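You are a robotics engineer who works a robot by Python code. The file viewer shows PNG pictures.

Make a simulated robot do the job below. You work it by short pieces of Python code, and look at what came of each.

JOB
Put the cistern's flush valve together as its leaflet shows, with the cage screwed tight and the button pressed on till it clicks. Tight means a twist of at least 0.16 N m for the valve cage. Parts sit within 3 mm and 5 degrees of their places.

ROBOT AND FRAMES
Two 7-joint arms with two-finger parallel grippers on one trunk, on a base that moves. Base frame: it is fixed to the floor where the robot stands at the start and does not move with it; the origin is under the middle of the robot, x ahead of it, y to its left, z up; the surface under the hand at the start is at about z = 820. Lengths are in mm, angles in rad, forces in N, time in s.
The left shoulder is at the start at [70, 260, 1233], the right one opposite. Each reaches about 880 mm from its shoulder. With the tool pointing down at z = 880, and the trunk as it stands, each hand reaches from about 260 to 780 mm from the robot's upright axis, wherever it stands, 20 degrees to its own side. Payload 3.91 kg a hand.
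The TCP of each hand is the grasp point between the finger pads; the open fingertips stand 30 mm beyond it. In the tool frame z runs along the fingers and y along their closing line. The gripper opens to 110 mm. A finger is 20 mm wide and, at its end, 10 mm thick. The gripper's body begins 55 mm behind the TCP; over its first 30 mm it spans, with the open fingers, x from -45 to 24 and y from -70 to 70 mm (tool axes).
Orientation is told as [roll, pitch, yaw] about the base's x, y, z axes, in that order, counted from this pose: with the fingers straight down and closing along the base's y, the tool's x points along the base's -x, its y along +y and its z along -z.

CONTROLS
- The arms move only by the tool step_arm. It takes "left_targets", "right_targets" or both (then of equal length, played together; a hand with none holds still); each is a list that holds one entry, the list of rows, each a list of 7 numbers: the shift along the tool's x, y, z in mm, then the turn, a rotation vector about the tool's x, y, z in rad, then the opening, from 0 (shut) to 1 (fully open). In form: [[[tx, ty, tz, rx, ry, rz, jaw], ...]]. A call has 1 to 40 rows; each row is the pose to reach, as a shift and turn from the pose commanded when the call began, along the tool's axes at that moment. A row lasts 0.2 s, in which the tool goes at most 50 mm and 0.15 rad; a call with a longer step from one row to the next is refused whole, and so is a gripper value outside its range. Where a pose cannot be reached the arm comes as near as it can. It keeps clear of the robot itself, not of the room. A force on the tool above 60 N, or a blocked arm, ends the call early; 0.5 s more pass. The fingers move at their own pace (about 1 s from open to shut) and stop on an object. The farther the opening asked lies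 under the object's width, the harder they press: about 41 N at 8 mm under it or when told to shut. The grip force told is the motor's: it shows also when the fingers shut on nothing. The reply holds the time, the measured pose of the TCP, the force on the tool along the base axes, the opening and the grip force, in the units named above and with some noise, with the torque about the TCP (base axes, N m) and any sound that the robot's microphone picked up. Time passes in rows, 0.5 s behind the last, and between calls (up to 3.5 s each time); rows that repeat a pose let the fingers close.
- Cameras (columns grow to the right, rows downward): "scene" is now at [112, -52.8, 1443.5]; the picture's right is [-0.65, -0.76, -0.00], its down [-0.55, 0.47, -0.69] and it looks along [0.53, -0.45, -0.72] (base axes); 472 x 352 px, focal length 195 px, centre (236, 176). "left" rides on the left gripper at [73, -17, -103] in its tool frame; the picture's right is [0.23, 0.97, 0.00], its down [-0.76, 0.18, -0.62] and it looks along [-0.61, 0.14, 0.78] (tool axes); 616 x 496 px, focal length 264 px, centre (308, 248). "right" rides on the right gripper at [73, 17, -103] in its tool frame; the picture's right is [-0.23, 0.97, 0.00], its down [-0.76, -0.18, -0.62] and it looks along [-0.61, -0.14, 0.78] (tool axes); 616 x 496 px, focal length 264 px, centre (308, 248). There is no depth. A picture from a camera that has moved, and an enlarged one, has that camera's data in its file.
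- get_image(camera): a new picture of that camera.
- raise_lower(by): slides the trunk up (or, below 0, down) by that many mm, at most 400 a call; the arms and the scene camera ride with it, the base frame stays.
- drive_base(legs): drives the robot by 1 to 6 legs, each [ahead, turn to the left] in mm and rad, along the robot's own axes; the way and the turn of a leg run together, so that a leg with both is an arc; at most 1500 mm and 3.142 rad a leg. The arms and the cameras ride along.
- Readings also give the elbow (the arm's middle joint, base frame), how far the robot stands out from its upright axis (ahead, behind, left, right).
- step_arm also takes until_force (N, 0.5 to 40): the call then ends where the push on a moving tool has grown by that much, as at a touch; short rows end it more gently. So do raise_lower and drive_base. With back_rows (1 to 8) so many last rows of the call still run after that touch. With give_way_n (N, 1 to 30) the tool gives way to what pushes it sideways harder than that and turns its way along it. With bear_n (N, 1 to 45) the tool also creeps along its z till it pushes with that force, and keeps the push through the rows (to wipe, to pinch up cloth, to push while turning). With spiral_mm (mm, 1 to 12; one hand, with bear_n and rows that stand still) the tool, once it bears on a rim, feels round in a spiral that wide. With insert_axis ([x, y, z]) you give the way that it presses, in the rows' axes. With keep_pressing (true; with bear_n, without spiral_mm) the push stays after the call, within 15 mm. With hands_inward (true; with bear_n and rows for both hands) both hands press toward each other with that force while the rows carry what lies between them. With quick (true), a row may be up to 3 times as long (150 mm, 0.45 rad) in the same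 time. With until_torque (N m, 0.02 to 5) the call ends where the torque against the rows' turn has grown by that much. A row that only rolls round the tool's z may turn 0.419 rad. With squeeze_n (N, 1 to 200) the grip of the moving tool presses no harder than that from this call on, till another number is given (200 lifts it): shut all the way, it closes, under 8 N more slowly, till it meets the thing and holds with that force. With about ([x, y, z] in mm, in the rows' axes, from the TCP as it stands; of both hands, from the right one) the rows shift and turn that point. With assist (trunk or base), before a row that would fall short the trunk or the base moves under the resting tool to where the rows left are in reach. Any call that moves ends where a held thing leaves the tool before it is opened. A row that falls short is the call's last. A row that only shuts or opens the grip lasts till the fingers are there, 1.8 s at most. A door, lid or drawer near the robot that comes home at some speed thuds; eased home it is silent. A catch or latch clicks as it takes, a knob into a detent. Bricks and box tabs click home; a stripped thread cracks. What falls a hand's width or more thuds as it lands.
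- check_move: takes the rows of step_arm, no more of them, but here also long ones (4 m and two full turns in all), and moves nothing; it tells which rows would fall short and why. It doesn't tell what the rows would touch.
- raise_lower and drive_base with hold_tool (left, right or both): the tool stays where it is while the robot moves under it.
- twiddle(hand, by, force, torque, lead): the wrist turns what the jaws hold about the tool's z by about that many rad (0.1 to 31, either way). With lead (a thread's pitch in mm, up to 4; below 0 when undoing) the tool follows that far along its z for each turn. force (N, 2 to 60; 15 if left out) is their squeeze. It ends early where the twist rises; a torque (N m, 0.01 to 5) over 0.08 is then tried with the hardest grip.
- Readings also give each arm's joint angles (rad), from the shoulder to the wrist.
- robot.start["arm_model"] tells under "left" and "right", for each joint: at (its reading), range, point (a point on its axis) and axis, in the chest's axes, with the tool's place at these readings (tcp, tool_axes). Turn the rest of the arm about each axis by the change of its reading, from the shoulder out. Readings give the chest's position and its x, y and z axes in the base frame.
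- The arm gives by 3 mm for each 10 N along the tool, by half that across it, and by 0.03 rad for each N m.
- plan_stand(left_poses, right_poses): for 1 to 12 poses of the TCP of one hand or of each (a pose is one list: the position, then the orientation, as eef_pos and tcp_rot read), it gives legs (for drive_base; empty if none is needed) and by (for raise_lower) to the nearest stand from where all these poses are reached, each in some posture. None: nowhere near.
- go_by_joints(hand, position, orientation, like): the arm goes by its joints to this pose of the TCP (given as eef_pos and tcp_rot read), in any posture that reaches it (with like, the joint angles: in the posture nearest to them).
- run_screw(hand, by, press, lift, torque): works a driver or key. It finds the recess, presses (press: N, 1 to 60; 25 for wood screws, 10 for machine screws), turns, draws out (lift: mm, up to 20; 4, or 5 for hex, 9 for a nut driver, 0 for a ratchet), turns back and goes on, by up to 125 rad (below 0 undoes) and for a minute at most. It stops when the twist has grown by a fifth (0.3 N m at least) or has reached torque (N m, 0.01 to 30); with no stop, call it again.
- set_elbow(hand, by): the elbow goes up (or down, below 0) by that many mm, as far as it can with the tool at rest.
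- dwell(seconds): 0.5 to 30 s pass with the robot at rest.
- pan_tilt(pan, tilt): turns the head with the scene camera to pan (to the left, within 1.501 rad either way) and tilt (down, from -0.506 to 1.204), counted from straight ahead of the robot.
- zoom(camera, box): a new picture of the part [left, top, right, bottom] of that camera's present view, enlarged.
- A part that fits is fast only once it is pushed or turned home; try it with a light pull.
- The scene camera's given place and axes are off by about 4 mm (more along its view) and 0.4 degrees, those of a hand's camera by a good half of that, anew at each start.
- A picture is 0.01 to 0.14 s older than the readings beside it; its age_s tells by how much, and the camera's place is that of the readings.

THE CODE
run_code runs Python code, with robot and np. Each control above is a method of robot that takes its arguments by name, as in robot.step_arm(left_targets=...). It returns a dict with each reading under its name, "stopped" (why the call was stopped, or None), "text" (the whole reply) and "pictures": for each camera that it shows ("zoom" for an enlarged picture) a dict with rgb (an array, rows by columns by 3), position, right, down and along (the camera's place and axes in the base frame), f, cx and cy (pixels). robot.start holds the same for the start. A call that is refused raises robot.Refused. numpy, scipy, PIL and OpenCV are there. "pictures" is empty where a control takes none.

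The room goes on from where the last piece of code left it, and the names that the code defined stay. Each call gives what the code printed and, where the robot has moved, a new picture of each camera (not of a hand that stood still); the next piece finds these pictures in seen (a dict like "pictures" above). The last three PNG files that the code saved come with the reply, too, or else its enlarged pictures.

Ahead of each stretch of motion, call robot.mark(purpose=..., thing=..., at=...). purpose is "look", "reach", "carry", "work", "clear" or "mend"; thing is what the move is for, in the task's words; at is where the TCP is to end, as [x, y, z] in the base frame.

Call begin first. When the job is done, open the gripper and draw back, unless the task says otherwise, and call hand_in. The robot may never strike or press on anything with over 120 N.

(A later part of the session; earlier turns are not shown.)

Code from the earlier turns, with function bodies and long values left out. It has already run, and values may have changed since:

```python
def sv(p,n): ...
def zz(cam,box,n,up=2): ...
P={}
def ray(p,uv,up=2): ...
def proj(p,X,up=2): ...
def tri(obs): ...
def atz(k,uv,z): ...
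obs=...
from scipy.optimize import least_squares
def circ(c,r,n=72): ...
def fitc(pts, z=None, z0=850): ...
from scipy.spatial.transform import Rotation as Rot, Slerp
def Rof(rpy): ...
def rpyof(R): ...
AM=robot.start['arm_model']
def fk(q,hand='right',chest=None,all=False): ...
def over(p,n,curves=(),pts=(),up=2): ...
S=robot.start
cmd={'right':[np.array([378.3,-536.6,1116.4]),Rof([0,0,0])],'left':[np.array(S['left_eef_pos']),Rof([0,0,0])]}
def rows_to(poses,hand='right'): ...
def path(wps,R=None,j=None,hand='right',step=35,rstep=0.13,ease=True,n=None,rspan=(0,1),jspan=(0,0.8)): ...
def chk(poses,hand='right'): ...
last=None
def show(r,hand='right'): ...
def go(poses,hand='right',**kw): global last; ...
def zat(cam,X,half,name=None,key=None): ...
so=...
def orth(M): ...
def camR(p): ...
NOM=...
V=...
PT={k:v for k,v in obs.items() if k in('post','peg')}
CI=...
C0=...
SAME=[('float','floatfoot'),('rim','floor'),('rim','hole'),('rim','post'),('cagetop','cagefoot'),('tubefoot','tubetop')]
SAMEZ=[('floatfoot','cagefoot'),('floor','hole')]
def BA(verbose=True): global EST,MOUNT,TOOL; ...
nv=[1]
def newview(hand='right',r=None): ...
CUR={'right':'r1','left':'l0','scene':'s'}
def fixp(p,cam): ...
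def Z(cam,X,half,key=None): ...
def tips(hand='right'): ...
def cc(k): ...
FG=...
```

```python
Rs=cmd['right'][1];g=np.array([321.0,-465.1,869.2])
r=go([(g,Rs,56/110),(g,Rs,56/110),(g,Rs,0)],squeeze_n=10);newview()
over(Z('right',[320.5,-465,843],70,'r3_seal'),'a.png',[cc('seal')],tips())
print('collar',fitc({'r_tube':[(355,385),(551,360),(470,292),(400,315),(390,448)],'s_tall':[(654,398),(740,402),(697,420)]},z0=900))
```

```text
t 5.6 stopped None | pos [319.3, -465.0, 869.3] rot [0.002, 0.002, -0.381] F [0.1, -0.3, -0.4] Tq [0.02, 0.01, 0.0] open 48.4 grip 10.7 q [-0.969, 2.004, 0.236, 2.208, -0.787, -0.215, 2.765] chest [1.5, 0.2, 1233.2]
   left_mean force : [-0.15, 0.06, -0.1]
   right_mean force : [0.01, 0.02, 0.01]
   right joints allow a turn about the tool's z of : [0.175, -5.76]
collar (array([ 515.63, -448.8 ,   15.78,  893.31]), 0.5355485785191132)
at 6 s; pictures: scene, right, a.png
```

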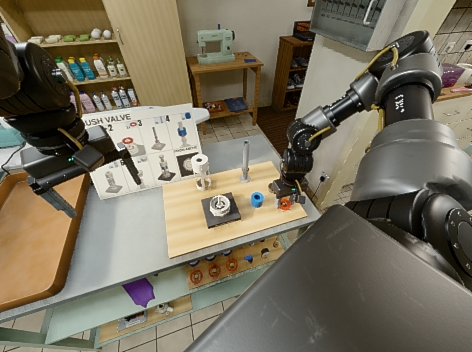

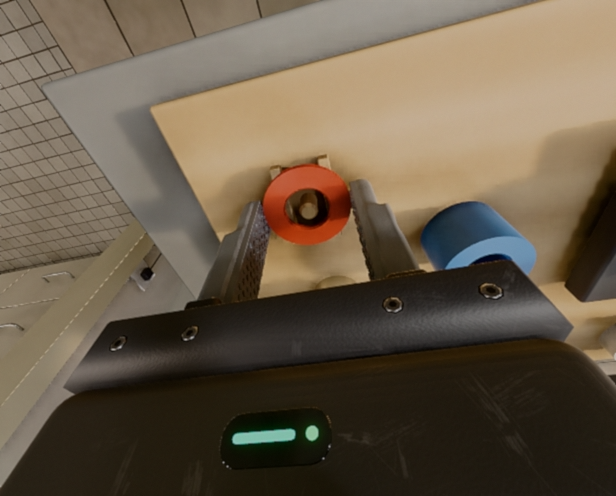

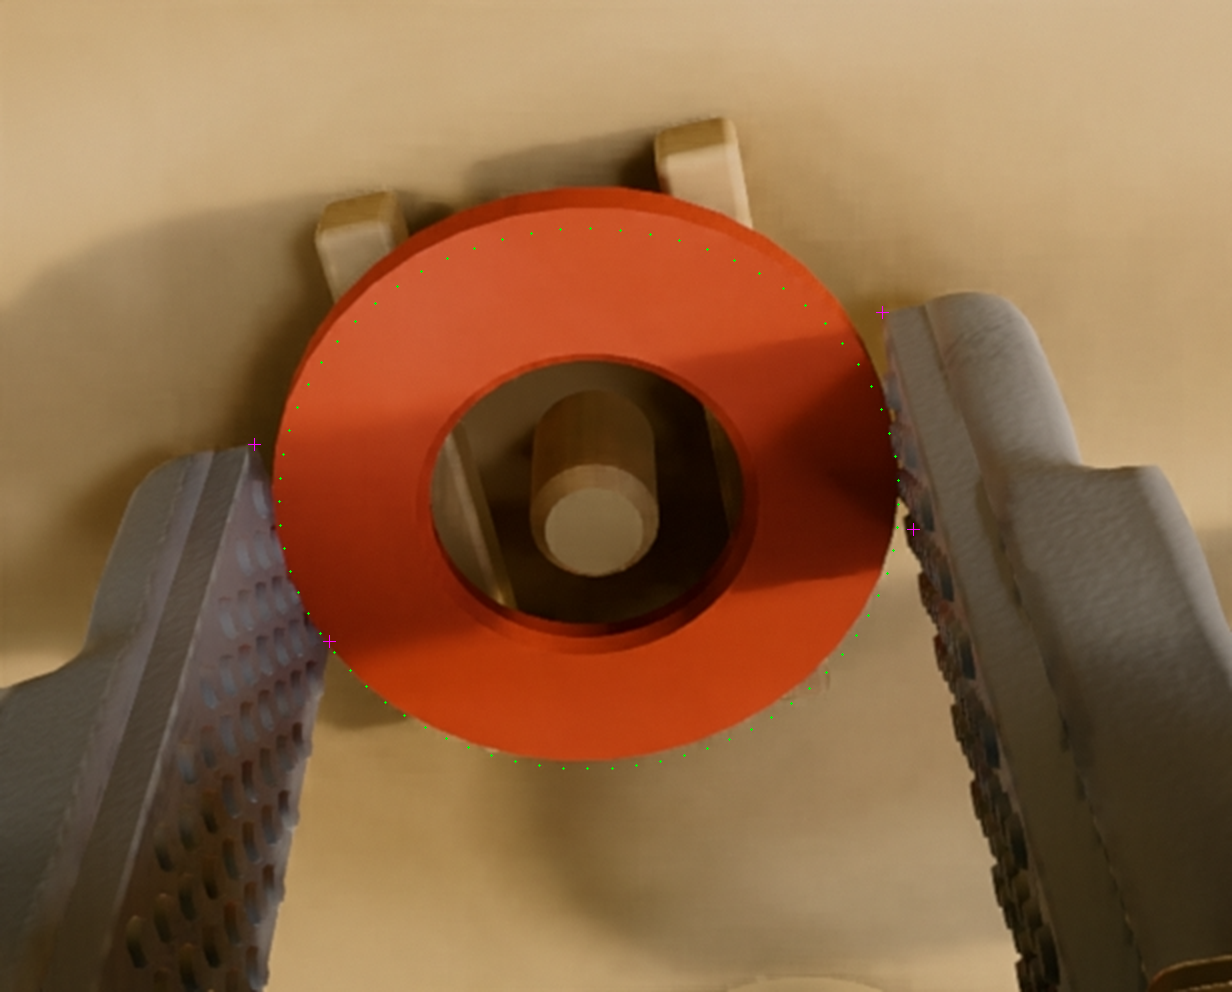

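```python
robot.mark(purpose='carry',thing='seal',at=[454,-272,913])
pp=path([[321,-465,965],[440,-292,985],[454.4,-271.6,966]],R=Rof([0,0,0.3]),step=28,rspan=(0.1,0.95));chk(pp)
r=go(pp);newview()
over(Z('right',[454,-272,915],75,'r4'),'a.png',[cc('rim'),cc('hole')],tips()+[EST['post']])
over(Z('scene',[454,-272,910],29,'s4'),'b.png',[cc('rim')],tips())
over(Z('left',[454,-272,910],60,'l4'),'c.png',[cc('rim')],tips())
```

```text
every row is in reach
t 9.1 stopped None | pos [455.2, -272.0, 965.2] rot [-0.001, 0.002, 0.299] F [-0.3, -1.3, -0.5] Tq [-0.02, 0.0, -0.02] open 48.4 grip 10.3 q [-1.094, 2.56, 0.787, 2.11, -0.946, 0.099, 2.676] chest [1.5, 0.5, 1233.7]
   right joints allow a turn about the tool's z of : [0.349, -5.585]
at 9 s; pictures: scene, right, a.png, b.png, c.png
```

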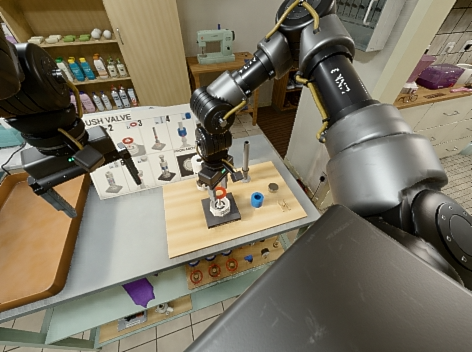

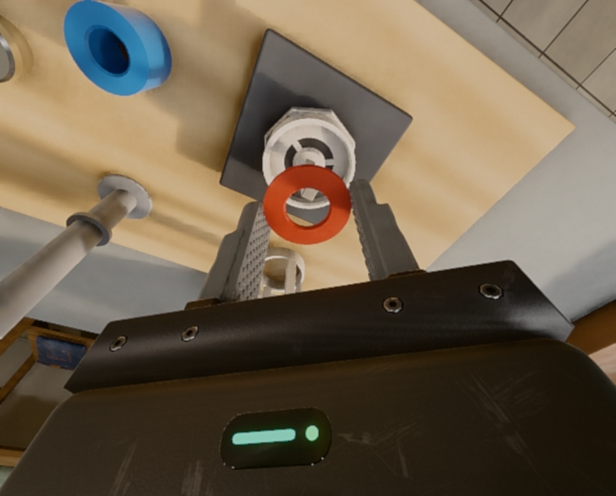

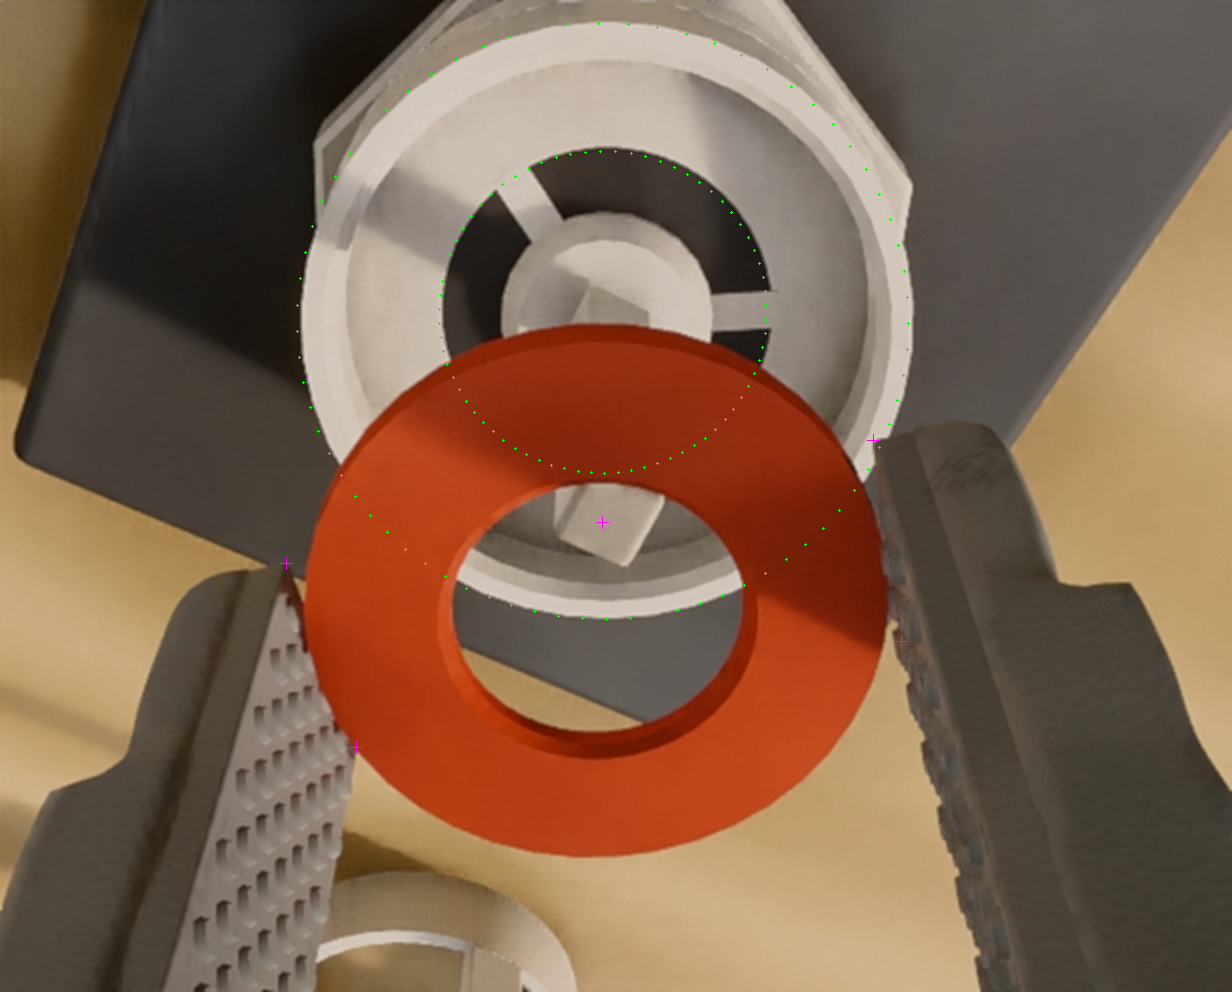

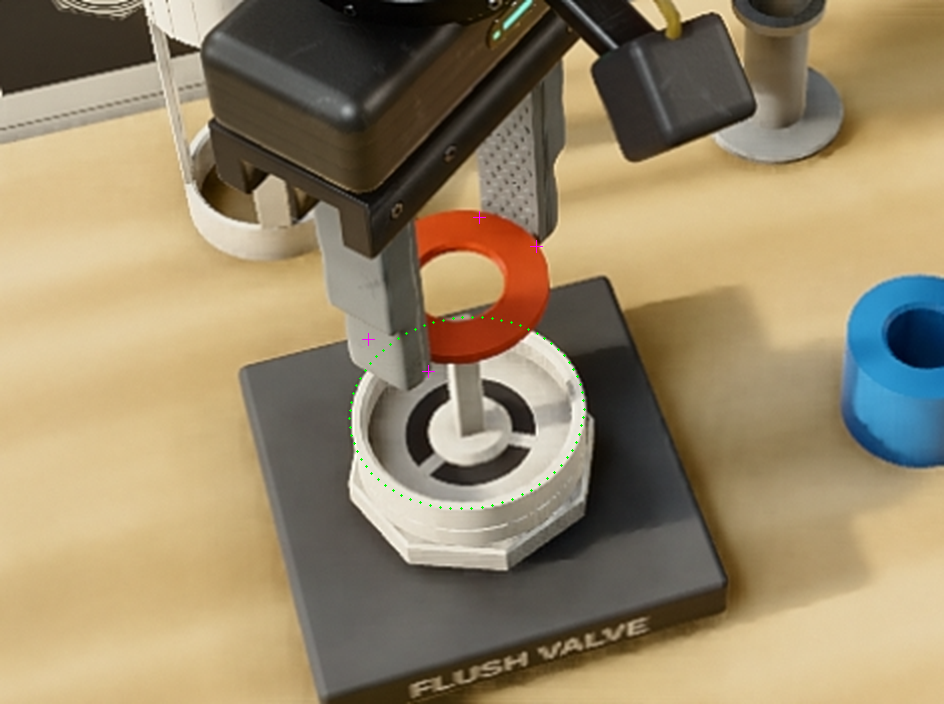

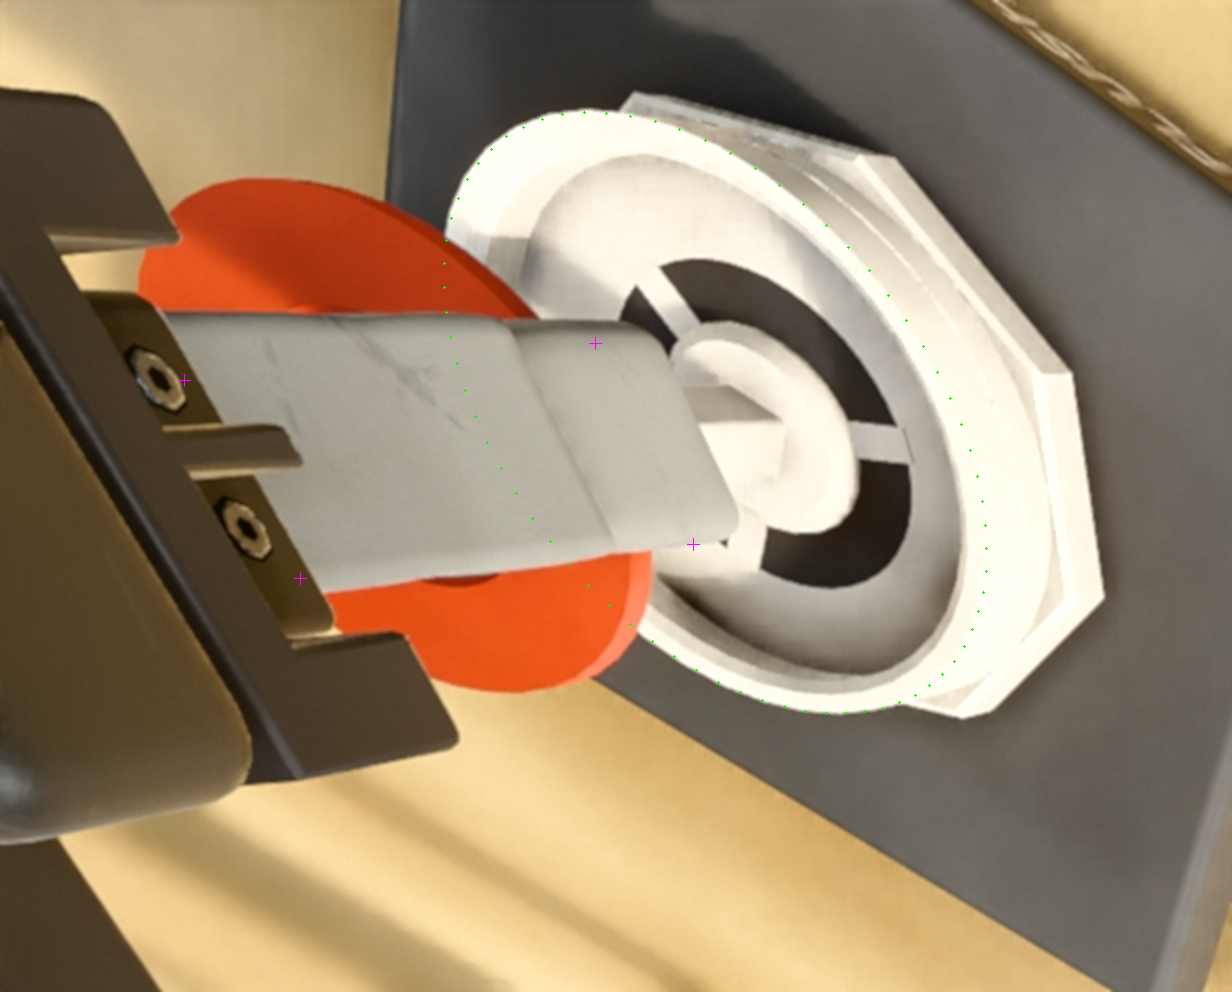

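```python
CI['rim']['r4']=[(301,320),(914,310),(610,619),(610,22),(325,440),(895,420),(380,118),(830,115)]
CI['hole']['r4']=[(443,315),(608,147),(770,280),(720,190),(470,222)]
CI['held']={'r4':[(305,610),(888,600),(600,341),(592,857),(395,795),(800,783),(400,414),(800,408)],'s4':[(548,282),(470,210),(460,357)],'l4':[(139,275),(262,178),(510,692),(630,590),(400,226)]};C0['held']=[455,-272,939,24.7]
BA();print(TOOL['r4'][0])
print('hub',fitc({'r4':[(502,310),(607,212),(712,315),(535,240),(680,240)]},z=876),'hubtop',fitc({'r4':[(520,320),(607,240),(694,320),(550,260),(665,260)]},z=877.5))
print('seal in',fitc({'r4':[(453,610),(743,600),(600,483),(595,732)]},z=EST['held'][2]-1.5))
over(Z('right',[516,-448,880],100,'r4t'),'a.png',[cc('tubefoot'),cc('tubetop')])
over(Z('right',[395,-399,860],60,'r4f'),'b.png',[cc('float'),cc('floatfoot')])
over(Z('right',[598,-296,840],42,'r4c'),'c.png',[cc('cagefoot')])
```

```text
mright [ 1.29  0.22 -0.67 -2.37  2.39 -5.1 ] sd [0.58 0.36 0.97] rms 0.9
mleft [-0.91  1.18  3.78  1.98  1.26 -0.35] sd [1.1  1.17 1.37] rms 1.03
mscene [ 1.59 -1.92 -3.15  0.07  2.42 -0.2 ] sd [1.46 1.46 1.56] rms 0.44
vr0 [ 0.08 -0.94 -0.08 -0.49 -0.08  1.06] sd [0.41 0.55 0.43] rms 0.91
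vl0 [ 0.07  0.09 -0.19  0.01  0.19  0.09] sd [0.49 0.49 0.52] rms 0.2
vs [ 0. -0. -0.  0.  0. -0.] sd [0.05 0.05 0.05] rms 0.01
vr1 [-0.38  0.21  0.22  0.38 -0.08 -0.48] sd [0.34 0.37 0.39] rms 0.47
vr2 [ 0.09  0.55  0.17  0.13 -0.04 -0.12] sd [0.37 0.4  0.44] rms 0.48
vr3 [-0. -0.  0. -0. -0.  0.] sd [0.5 0.5 0.5] rms 0.0
vr4 [ 0.08 -0.13 -0.07 -0.01 -0.21 -0.  ] sd [0.41 0.41 0.42] rms 0.16
post [ 453.64 -271.63  922.86] sd [0.74 0.46 1.22] rms 0.24
peg [ 320.63 -465.22  846.31] sd [0.64 0.57 1.37] rms 0.69
button [ 398.81 -492.81  854.39] sd [0.84 0.61 1.42] rms 0.85
seal [ 320.5  -465.64  843.2    24.7 ] sd [0.6  0.51 1.25] rms 0.79
float [ 395.36 -399.14  868.65   23.38] sd [0.65 0.42 1.21] rms 0.61
floatfoot [ 395.43 -399.02  832.81   23.05] sd [0.66 0.44 1.37] rms 0.81
rim [ 453.7  -271.62  882.86   33.48] sd [0.73 0.44 1.25] rms 1.26
floor [ 453.73 -271.48  873.74   29.72] sd [0.74 0.47 1.3 ] rms 1.7
hole [ 453.65 -271.57  873.45   18.74] sd [0.73 0.44 1.27] rms 1.26
cagetop [ 597.98 -295.93  973.5    29.12] sd [1.1  0.68 1.2 ] rms 0.53
cagefoot [ 598.08 -295.85  832.81   29.29] sd [1.11 0.67 1.38] rms 1.1
tubefoot [ 516.11 -448.41  836.19   24.32] sd [0.86 0.51 1.39] rms 0.68
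tubetop [ 516.08 -448.33 1023.14   10.77] sd [0.86 0.52 1.08] rms 0.85
held [ 453.63 -272.51  941.91   24.47] sd [0.74 0.46 1.19] rms 1.53
fw [ 9.73 29.83  1.11] sd [0.16 0.5  0.34] rms 1.33
fg [-0.38 -0.37 -0.52 -0.61 -0.87 -0.22 -0.3   0.38  0.21 -0.06 -0.   -0.13
 -0.06 -0.39 -0.19 -0.07 -0.34  0.    0.09 -0.07  0.01 -0.05 -0.22  0.03
 -1.2  -0.89 -1.99 -0.43]
[ 455.28 -272.13  965.13]
hub (array([ 452.54, -271.68,   11.82]), 0.0245821836209082) hubtop (array([ 452.95, -271.64,    9.77]), 0.04481142038023754)
seal in (array([ 453.33, -272.4 ,   12.05]), 0.13294911619312957)
at 9 s; pictures: a.png, b.png, c.png
```

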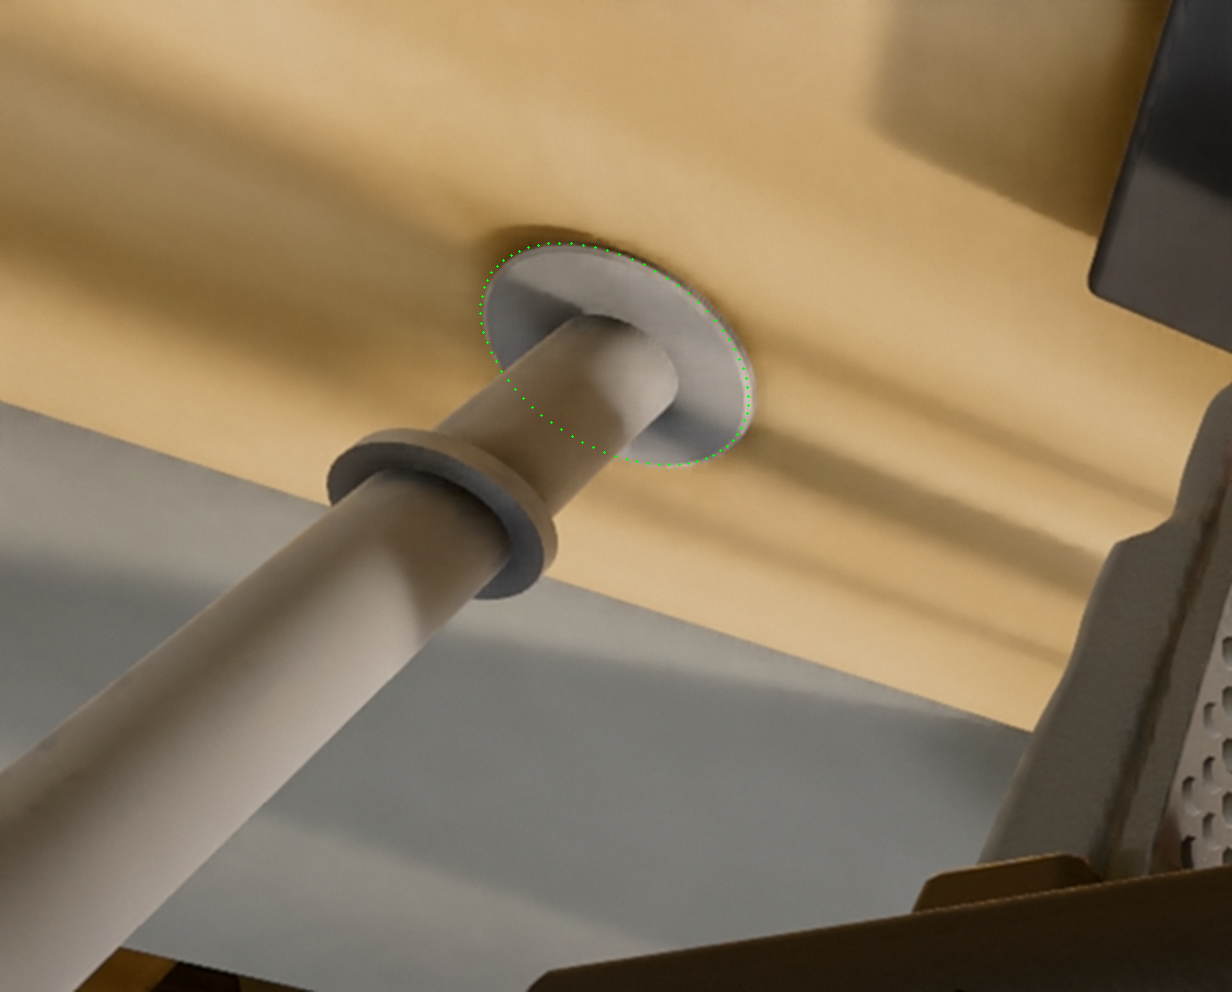

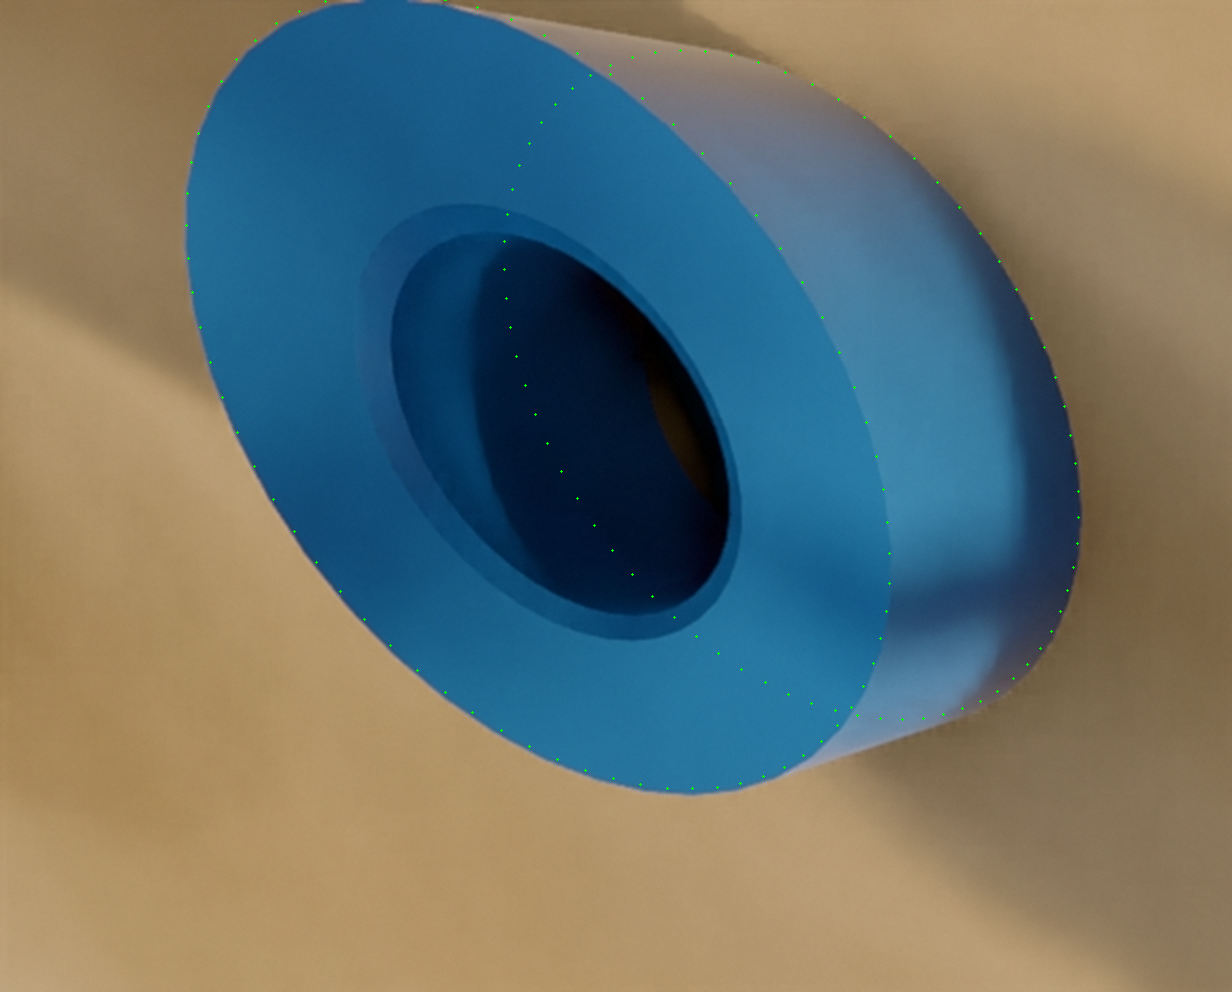

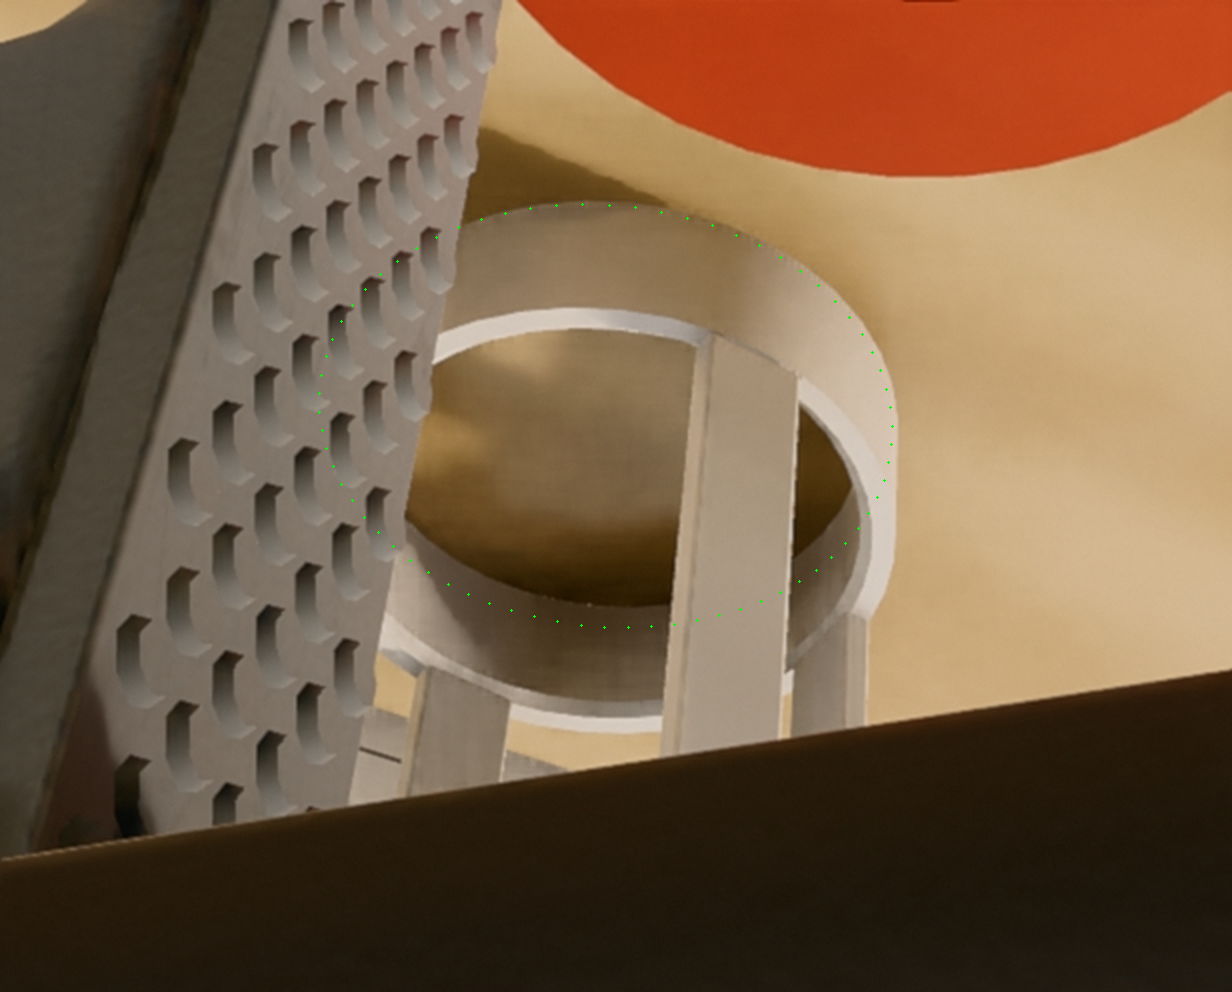

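```python
r=go(path([[453.8,-270.9,914.5]],step=14));newview()
over(Z('right',[454,-272,884],62,'r5'),'a.png',[cc('rim')],tips()+[EST['post']])
over(Z('scene',[454,-272,890],29,'s5'),'b.png',[cc('rim')],tips())
over(Z('left',[454,-272,890],45,'l5'),'c.png',[cc('rim')],tips())
```

```text
t 10.1 stopped None | pos [452.3, -272.8, 939.9] rot [0.001, 0.002, 0.299] F [0.5, -0.1, -0.1] Tq [-0.02, 0.03, 0.01] open 48.4 grip 10.8 q [-1.15, 2.569, 0.77, 2.094, -0.918, 0.045, 2.665] chest [1.4, 0.4, 1233.7]
   right hand out of reach, approached as far as the arm can : row 3 (row 3: joint 1, 2 at its end (1 is at the shoulder); short by 5.0 mm and 0.0 rad)
   right joints allow a turn about the tool's z of : [0.349, -5.585]
at 10 s; pictures: scene, right, a.png, b.png, c.png
```

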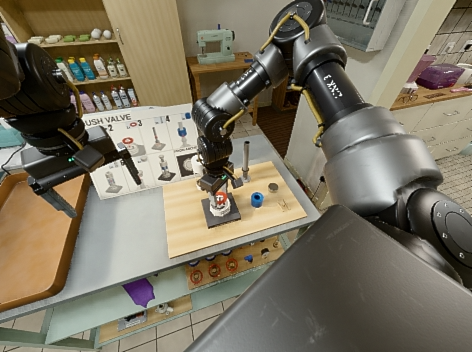

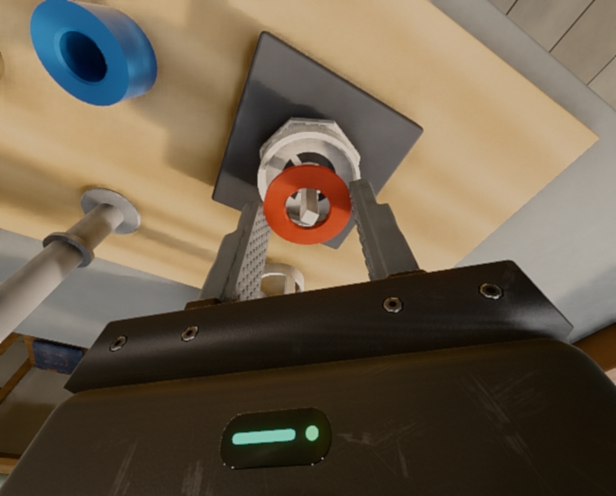

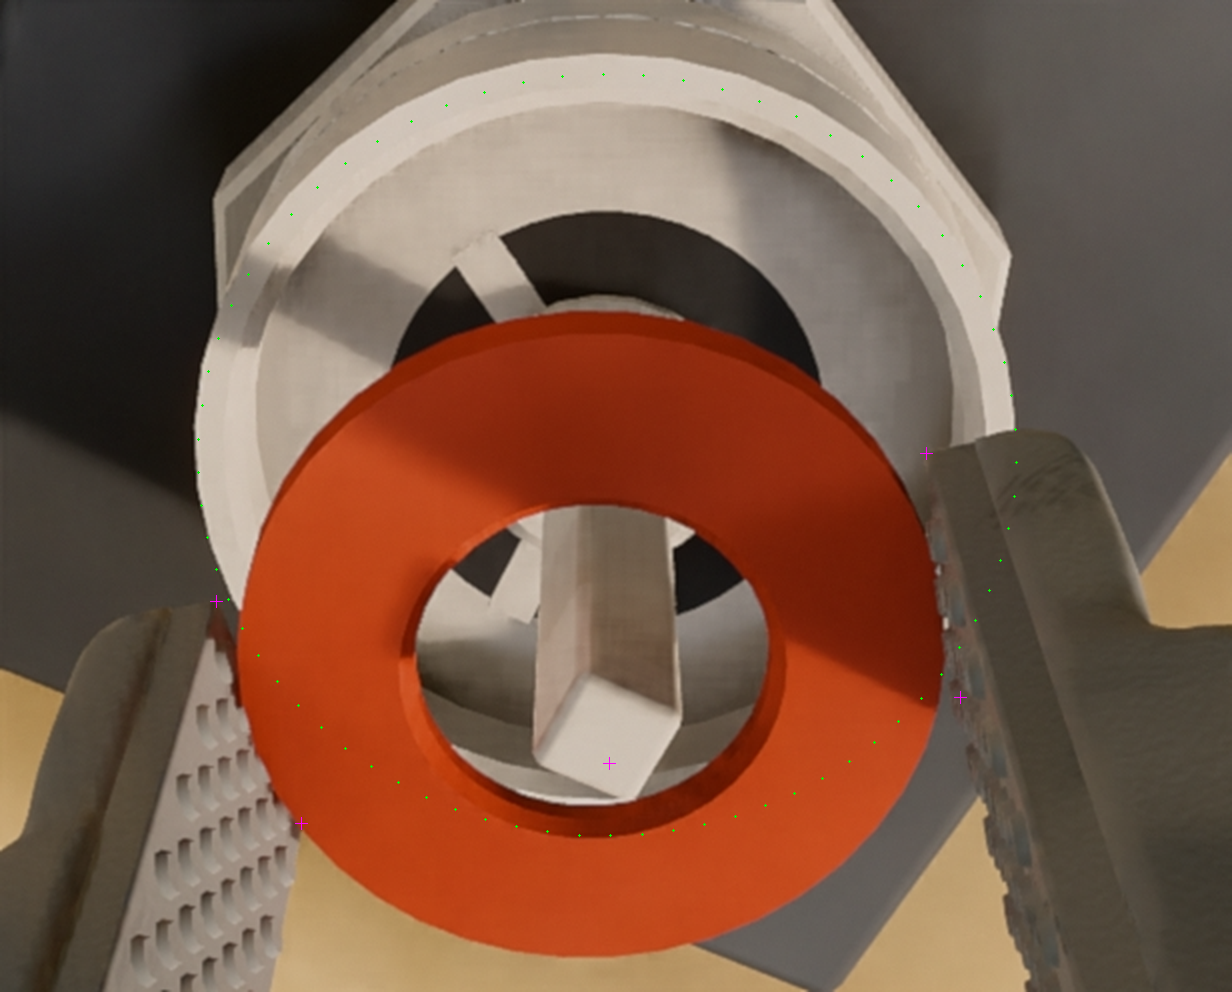

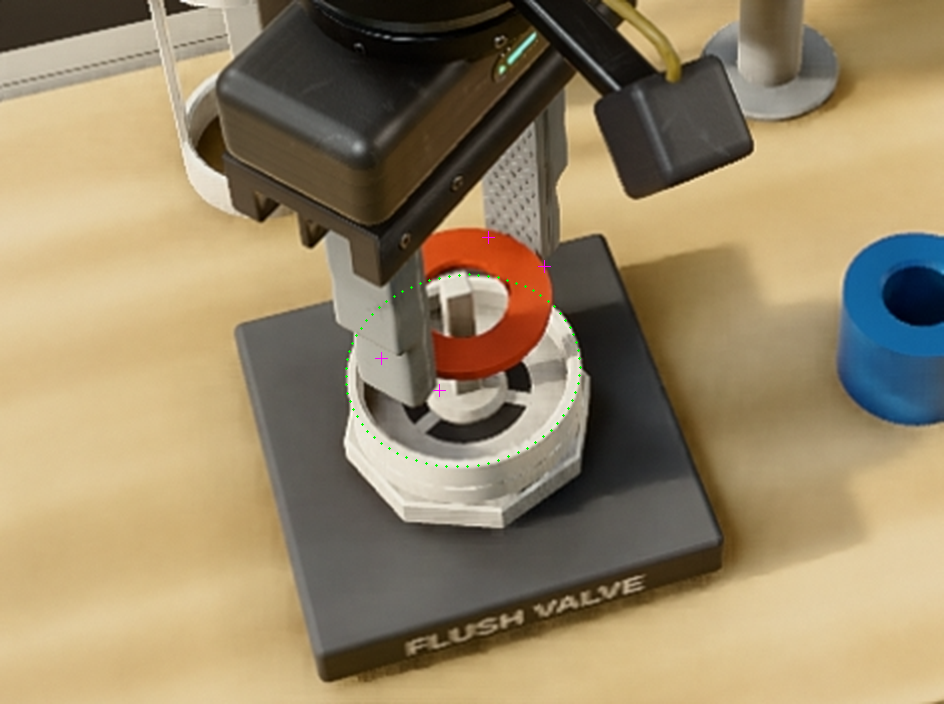

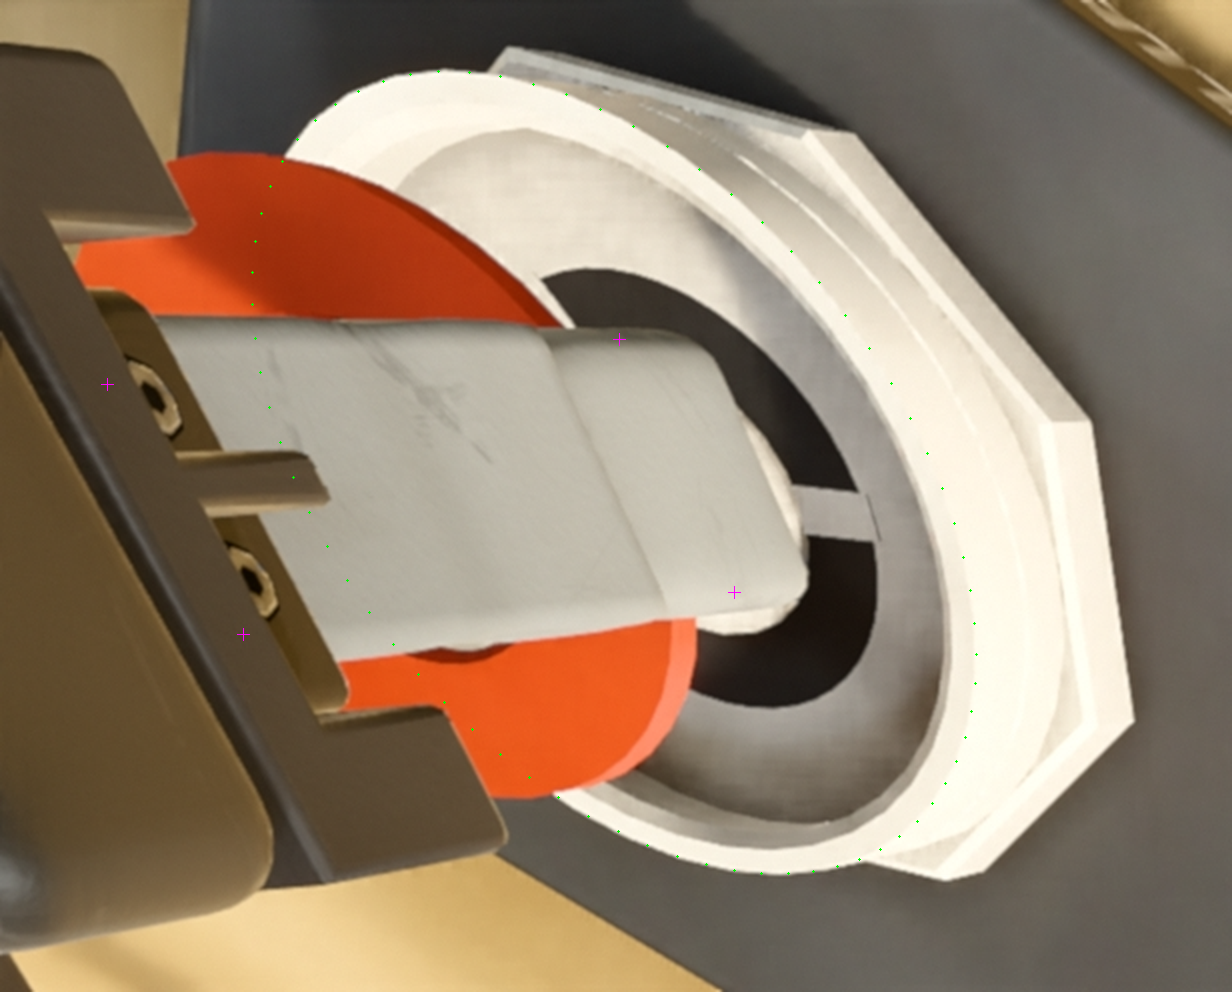

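```python
LIM=np.array(AM['right']['range'])
def ik(T,R,q0,ez=None,chest=None,bounds=True):
    def f(q):
        t,r_,pts=fk(q,chest=chest,all=True)
        e=list(t-T)+list(300*Rot.from_matrix(r_@R.T).as_rotvec())
        if ez is not None: e.append(0.3*(pts[3][2]-ez))
        return np.array(e+list(0.01*(q-q0)))
    q0=np.clip(np.array(q0,float),LIM[:,0]+1e-3,LIM[:,1]-1e-3)
    s=least_squares(f,q0,bounds=(LIM[:,0],LIM[:,1]) if bounds else (-np.inf,np.inf));return s.x,np.linalg.norm(s.fun[:6]),fk(s.x,chest=chest,all=True)[2][3]
print(last['right_elbow']);q=np.array(last['right_joint angles'])
for z in (940,914,1040,1120,1240):
    print('z',z);qq=q
    for ez in (1500,1450,1400,1350,1300,1250,1200,1150):
        x,e,el=ik(np.array([454,-272,z]),Rof([0,0,0.3]),q,ez,bounds=False);print('  ',ez,x,round(e,1),el,'OK' if np.all((x>LIM[:,0])&(x<LIM[:,1])) else '')
```

```text
[381.3, -447.8, 1345.4]
z 940
   1500 [-0.92  3.12 -0.02  2.12 -0.    0.1   2.81] 4.9 [ 390.02 -269.92 1439.58] 
   1450 [-0.93  3.12 -0.02  2.12 -0.    0.1   2.81] 1.1 [ 392.23 -269.99 1436.12] 
   1400 [-1.01  2.76  0.43  2.11 -0.57  0.08  2.72] 0.0 [ 386.9  -389.35 1400.  ] 
   1350 [-1.14  2.58  0.75  2.1  -0.9   0.05  2.67] 0.0 [ 382.06 -444.05 1350.  ] 
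   1300 [-1.31  2.47  1.05  2.08 -1.16  0.01  2.63] 0.0 [ 377.99 -473.35 1300.  ] 
   1250 [-1.49  2.42  1.35  2.07 -1.39 -0.03  2.61] 0.0 [ 374.38 -487.73 1250.  ] 
   1200 [-1.69  2.41  1.65  2.05 -1.61 -0.08  2.59] 0.0 [ 371.18 -490.11 1200.  ] 
   1150 [-1.88  2.44  1.96  2.04 -1.84 -0.13  2.58] 0.0 [ 368.44 -480.8  1150.  ] 
z 914
   1500 [-0.98  3.11 -0.02  2.1  -0.    0.06  2.81] 6.9 [ 403.   -270.34 1417.96] 
   1450 [-0.99  3.11 -0.02  2.09 -0.    0.06  2.81] 3.0 [ 404.99 -270.4  1414.33] 
   1400 [-1.02  2.91  0.23  2.08 -0.32  0.05  2.75] 0.0 [ 402.74 -340.79 1400.  ] 
   1350 [-1.15  2.65  0.62  2.07 -0.76  0.01  2.67] 0.0 [ 393.56 -423.13 1350.  ] 
   1300 [-1.3   2.51  0.92  2.06 -1.04 -0.03  2.62] 0.0 [ 385.75 -461.76 1300.  ] 
   1250 [-1.48  2.44  1.22  2.04 -1.28 -0.07  2.59] 0.0 [ 378.52 -482.13 1250.  ] 
   1200 [-1.68  2.41  1.53  2.03 -1.5  -0.12  2.56] 0.0 [ 371.75 -489.36 1200.  ] 
   1150 [-1.87  2.43  1.84  2.01 -1.73 -0.18  2.55] 0.0 [ 365.48 -484.72 1150.  ] 
z 1040
   1500 [-0.68  2.89  0.25  2.16 -0.37  0.31  2.77] 0.0 [ 327.5  -346.15 1500.  ] 
   1450 [-0.81  2.64  0.62  2.15 -0.8   0.29  2.72] 0.0 [ 335.65 -425.12 1450.  ] 
   1400 [-0.97  2.51  0.92  2.14 -1.09  0.26  2.69] 0.0 [ 344.99 -463.38 1400.  ] OK
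   1350 [-1.15  2.43  1.21  2.13 -1.34  0.23  2.66] 0.0 [ 354.77 -483.73 1350.  ] OK
   1300 [-1.34  2.4   1.52  2.12 -1.57  0.2   2.65] 0.0 [ 364.83 -491.09 1300.  ] 
   1250 [-1.54  2.42  1.83  2.11 -1.8   0.16  2.64] 0.0 [ 375.13 -486.73 1250.  ] 
   1200 [-1.73  2.49  2.13  2.09 -2.04  0.11  2.64] 0.0 [ 385.74 -469.81 1200.  ] 
   1150 [-1.89  2.6   2.43  2.07 -2.31  0.06  2.66] 0.0 [ 396.83 -436.39 1150.  ] 
z 1120
   1500 [-0.61  2.66  0.62  2.12 -0.83  0.51  2.69] 0.0 [ 289.01 -419.99 1500.  ] 
   1450 [-0.78  2.52  0.94  2.11 -1.15  0.47  2.66] 0.0 [ 310.21 -460.1  1450.  ] OK
   1400 [-0.97  2.44  1.25  2.1  -1.42  0.43  2.63] 0.0 [ 331.65 -480.17 1400.  ] OK
   1350 [-1.18  2.42  1.58  2.08 -1.66  0.39  2.61] 0.0 [ 353.14 -485.77 1350.  ] 
   1300 [-1.39  2.45  1.9   2.06 -1.91  0.33  2.61] 0.0 [ 374.66 -478.04 1300.  ] 
   1250 [-1.58  2.53  2.23  2.04 -2.17  0.27  2.62] 0.0 [ 396.3  -455.26 1250.  ] 
   1200 [-1.74  2.69  2.56  2.02 -2.48  0.2   2.65] 0.0 [ 418.36 -409.98 1200.  ] 
   1150 [-1.87  3.11  3.15  1.99 -3.14  0.12  2.81] 0.2 [ 442.12 -271.6  1152.52] 
z 1240
   1500 [-0.59  2.57  1.02  1.92 -1.36  0.76  2.47] 0.0 [ 269.61 -443.43 1500.  ] 
   1450 [-0.82  2.5   1.4   1.88 -1.69  0.65  2.42] 0.0 [ 310.27 -460.02 1450.  ] 
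   1400 [-1.05  2.51  1.79  1.84 -1.99  0.54  2.41] 0.0 [ 349.28 -457.49 1400.  ] 
   1350 [-1.27  2.59  2.18  1.8  -2.28  0.41  2.45] 0.0 [ 387.3  -434.92 1350.  ] 
   1300 [-1.46  2.78  2.62  1.75 -2.64  0.26  2.56] 0.0 [ 425.41 -379.43 1300.  ] 
   1250 [-1.55  3.11  3.14  1.72 -3.14  0.17  2.81] 1.9 [ 449.01 -271.82 1270.52] 
   1200 [-1.57  3.11  3.14  1.74 -3.14  0.17  2.81] 6.0 [ 449.4  -271.84 1266.37] 
   1150 [-1.58  3.11  3.14  1.75 -3.14  0.17  2.81] 10.1 [ 449.74 -271.84 1262.23]
at 10 s; pictures: none, as the robot has not moved
```

```python
def margin(T,R,q0,dz=0):
    ch=np.array([1.5,0.3,1233.3+dz])
    def f(q):
        t,r_=fk(q,chest=ch)
        m=np.minimum(q-LIM[:,0],LIM[:,1]-q)[:6]
        return np.r_[t-T,300*Rot.from_matrix(r_@R.T).as_rotvec(),0.3*np.exp(-4*m)]
    s=least_squares(f,q0);q=s.x
    return round(float(np.minimum(q-LIM[:,0],LIM[:,1]-q)[:6].min()),2),round(float(np.linalg.norm(s.fun[:6])),1),q
for n,T in dict(seal=[454,-272,914],tubepick=[516,-448,1020],tubeover=[454,-272,1130],tubein=[454,-272,1060],floatpick=[395,-399,885],floatin=[454,-272,1000],cagepick=[598,-296,978],cageup=[598,-296,1230],cageover=[454,-272,1230],cagein=[454,-272,1020],butpick=[399,-493,870]).items():
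    print(n,[(dz,)+margin(np.array(T,float),Rof([0,0,0.6]),q,dz)[:2] for dz in(-150,-100,-50,0,50,100)])
```

```text
seal [(-150, 0.07, 0.0), (-100, 0.05, 0.0), (-50, 0.01, 0.0), (0, -0.04, 0.0), (50, -0.13, 0.0), (100, -0.22, 0.0)]
tubepick [(-150, 0.11, 0.0), (-100, 0.17, 0.0), (-50, 0.21, 0.0), (0, 0.21, 0.0), (50, 0.17, 0.0), (100, 0.07, 0.0)]
tubeover [(-150, -0.07, 0.0), (-100, -0.0, 0.0), (-50, 0.04, 0.0), (0, 0.07, 0.0), (50, 0.07, 0.0), (100, 0.06, 0.0)]
tubein [(-150, 0.02, 0.0), (-100, 0.05, 0.0), (-50, 0.07, 0.0), (0, 0.07, 0.0), (50, 0.05, 0.0), (100, 0.01, 0.0)]
floatpick [(-150, 0.25, 0.0), (-100, 0.27, 0.0), (-50, 0.22, 0.0), (0, 0.09, 0.0), (50, -0.05, 0.0), (100, -0.19, 0.0)]
floatin [(-150, 0.06, 0.0), (-100, 0.07, 0.0), (-50, 0.07, 0.0), (0, 0.04, 0.0), (50, -0.0, 0.0), (100, -0.06, 0.0)]
cagepick [(-150, -0.12, 0.0), (-100, -0.1, 0.0), (-50, -0.09, 0.0), (0, -0.11, 0.0), (50, -0.14, 0.0), (100, -0.19, 0.0)]
cageup [(-150, -0.29, 0.0), (-100, -0.53, 0.1), (-50, -0.4, 0.1), (0, -0.26, 0.0), (50, -0.18, 0.0), (100, -0.12, 0.0)]
cageover [(-150, -0.3, 0.0), (-100, -0.16, 0.0), (-50, -0.07, 0.0), (0, -0.0, 0.0), (50, 0.04, 0.0), (100, 0.07, 0.0)]
cagein [(-150, 0.05, 0.0), (-100, 0.07, 0.0), (-50, 0.07, 0.0), (0, 0.05, 0.0), (50, 0.02, 0.0), (100, -0.03, 0.0)]
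butpick [(-150, 0.42, 0.0), (-100, 0.44, 0.0), (-50, 0.31, 0.0), (0, 0.15, 0.0), (50, -0.02, 0.0), (100, -0.19, 0.0)]
at 10 s; pictures: none, as the robot has not moved
```

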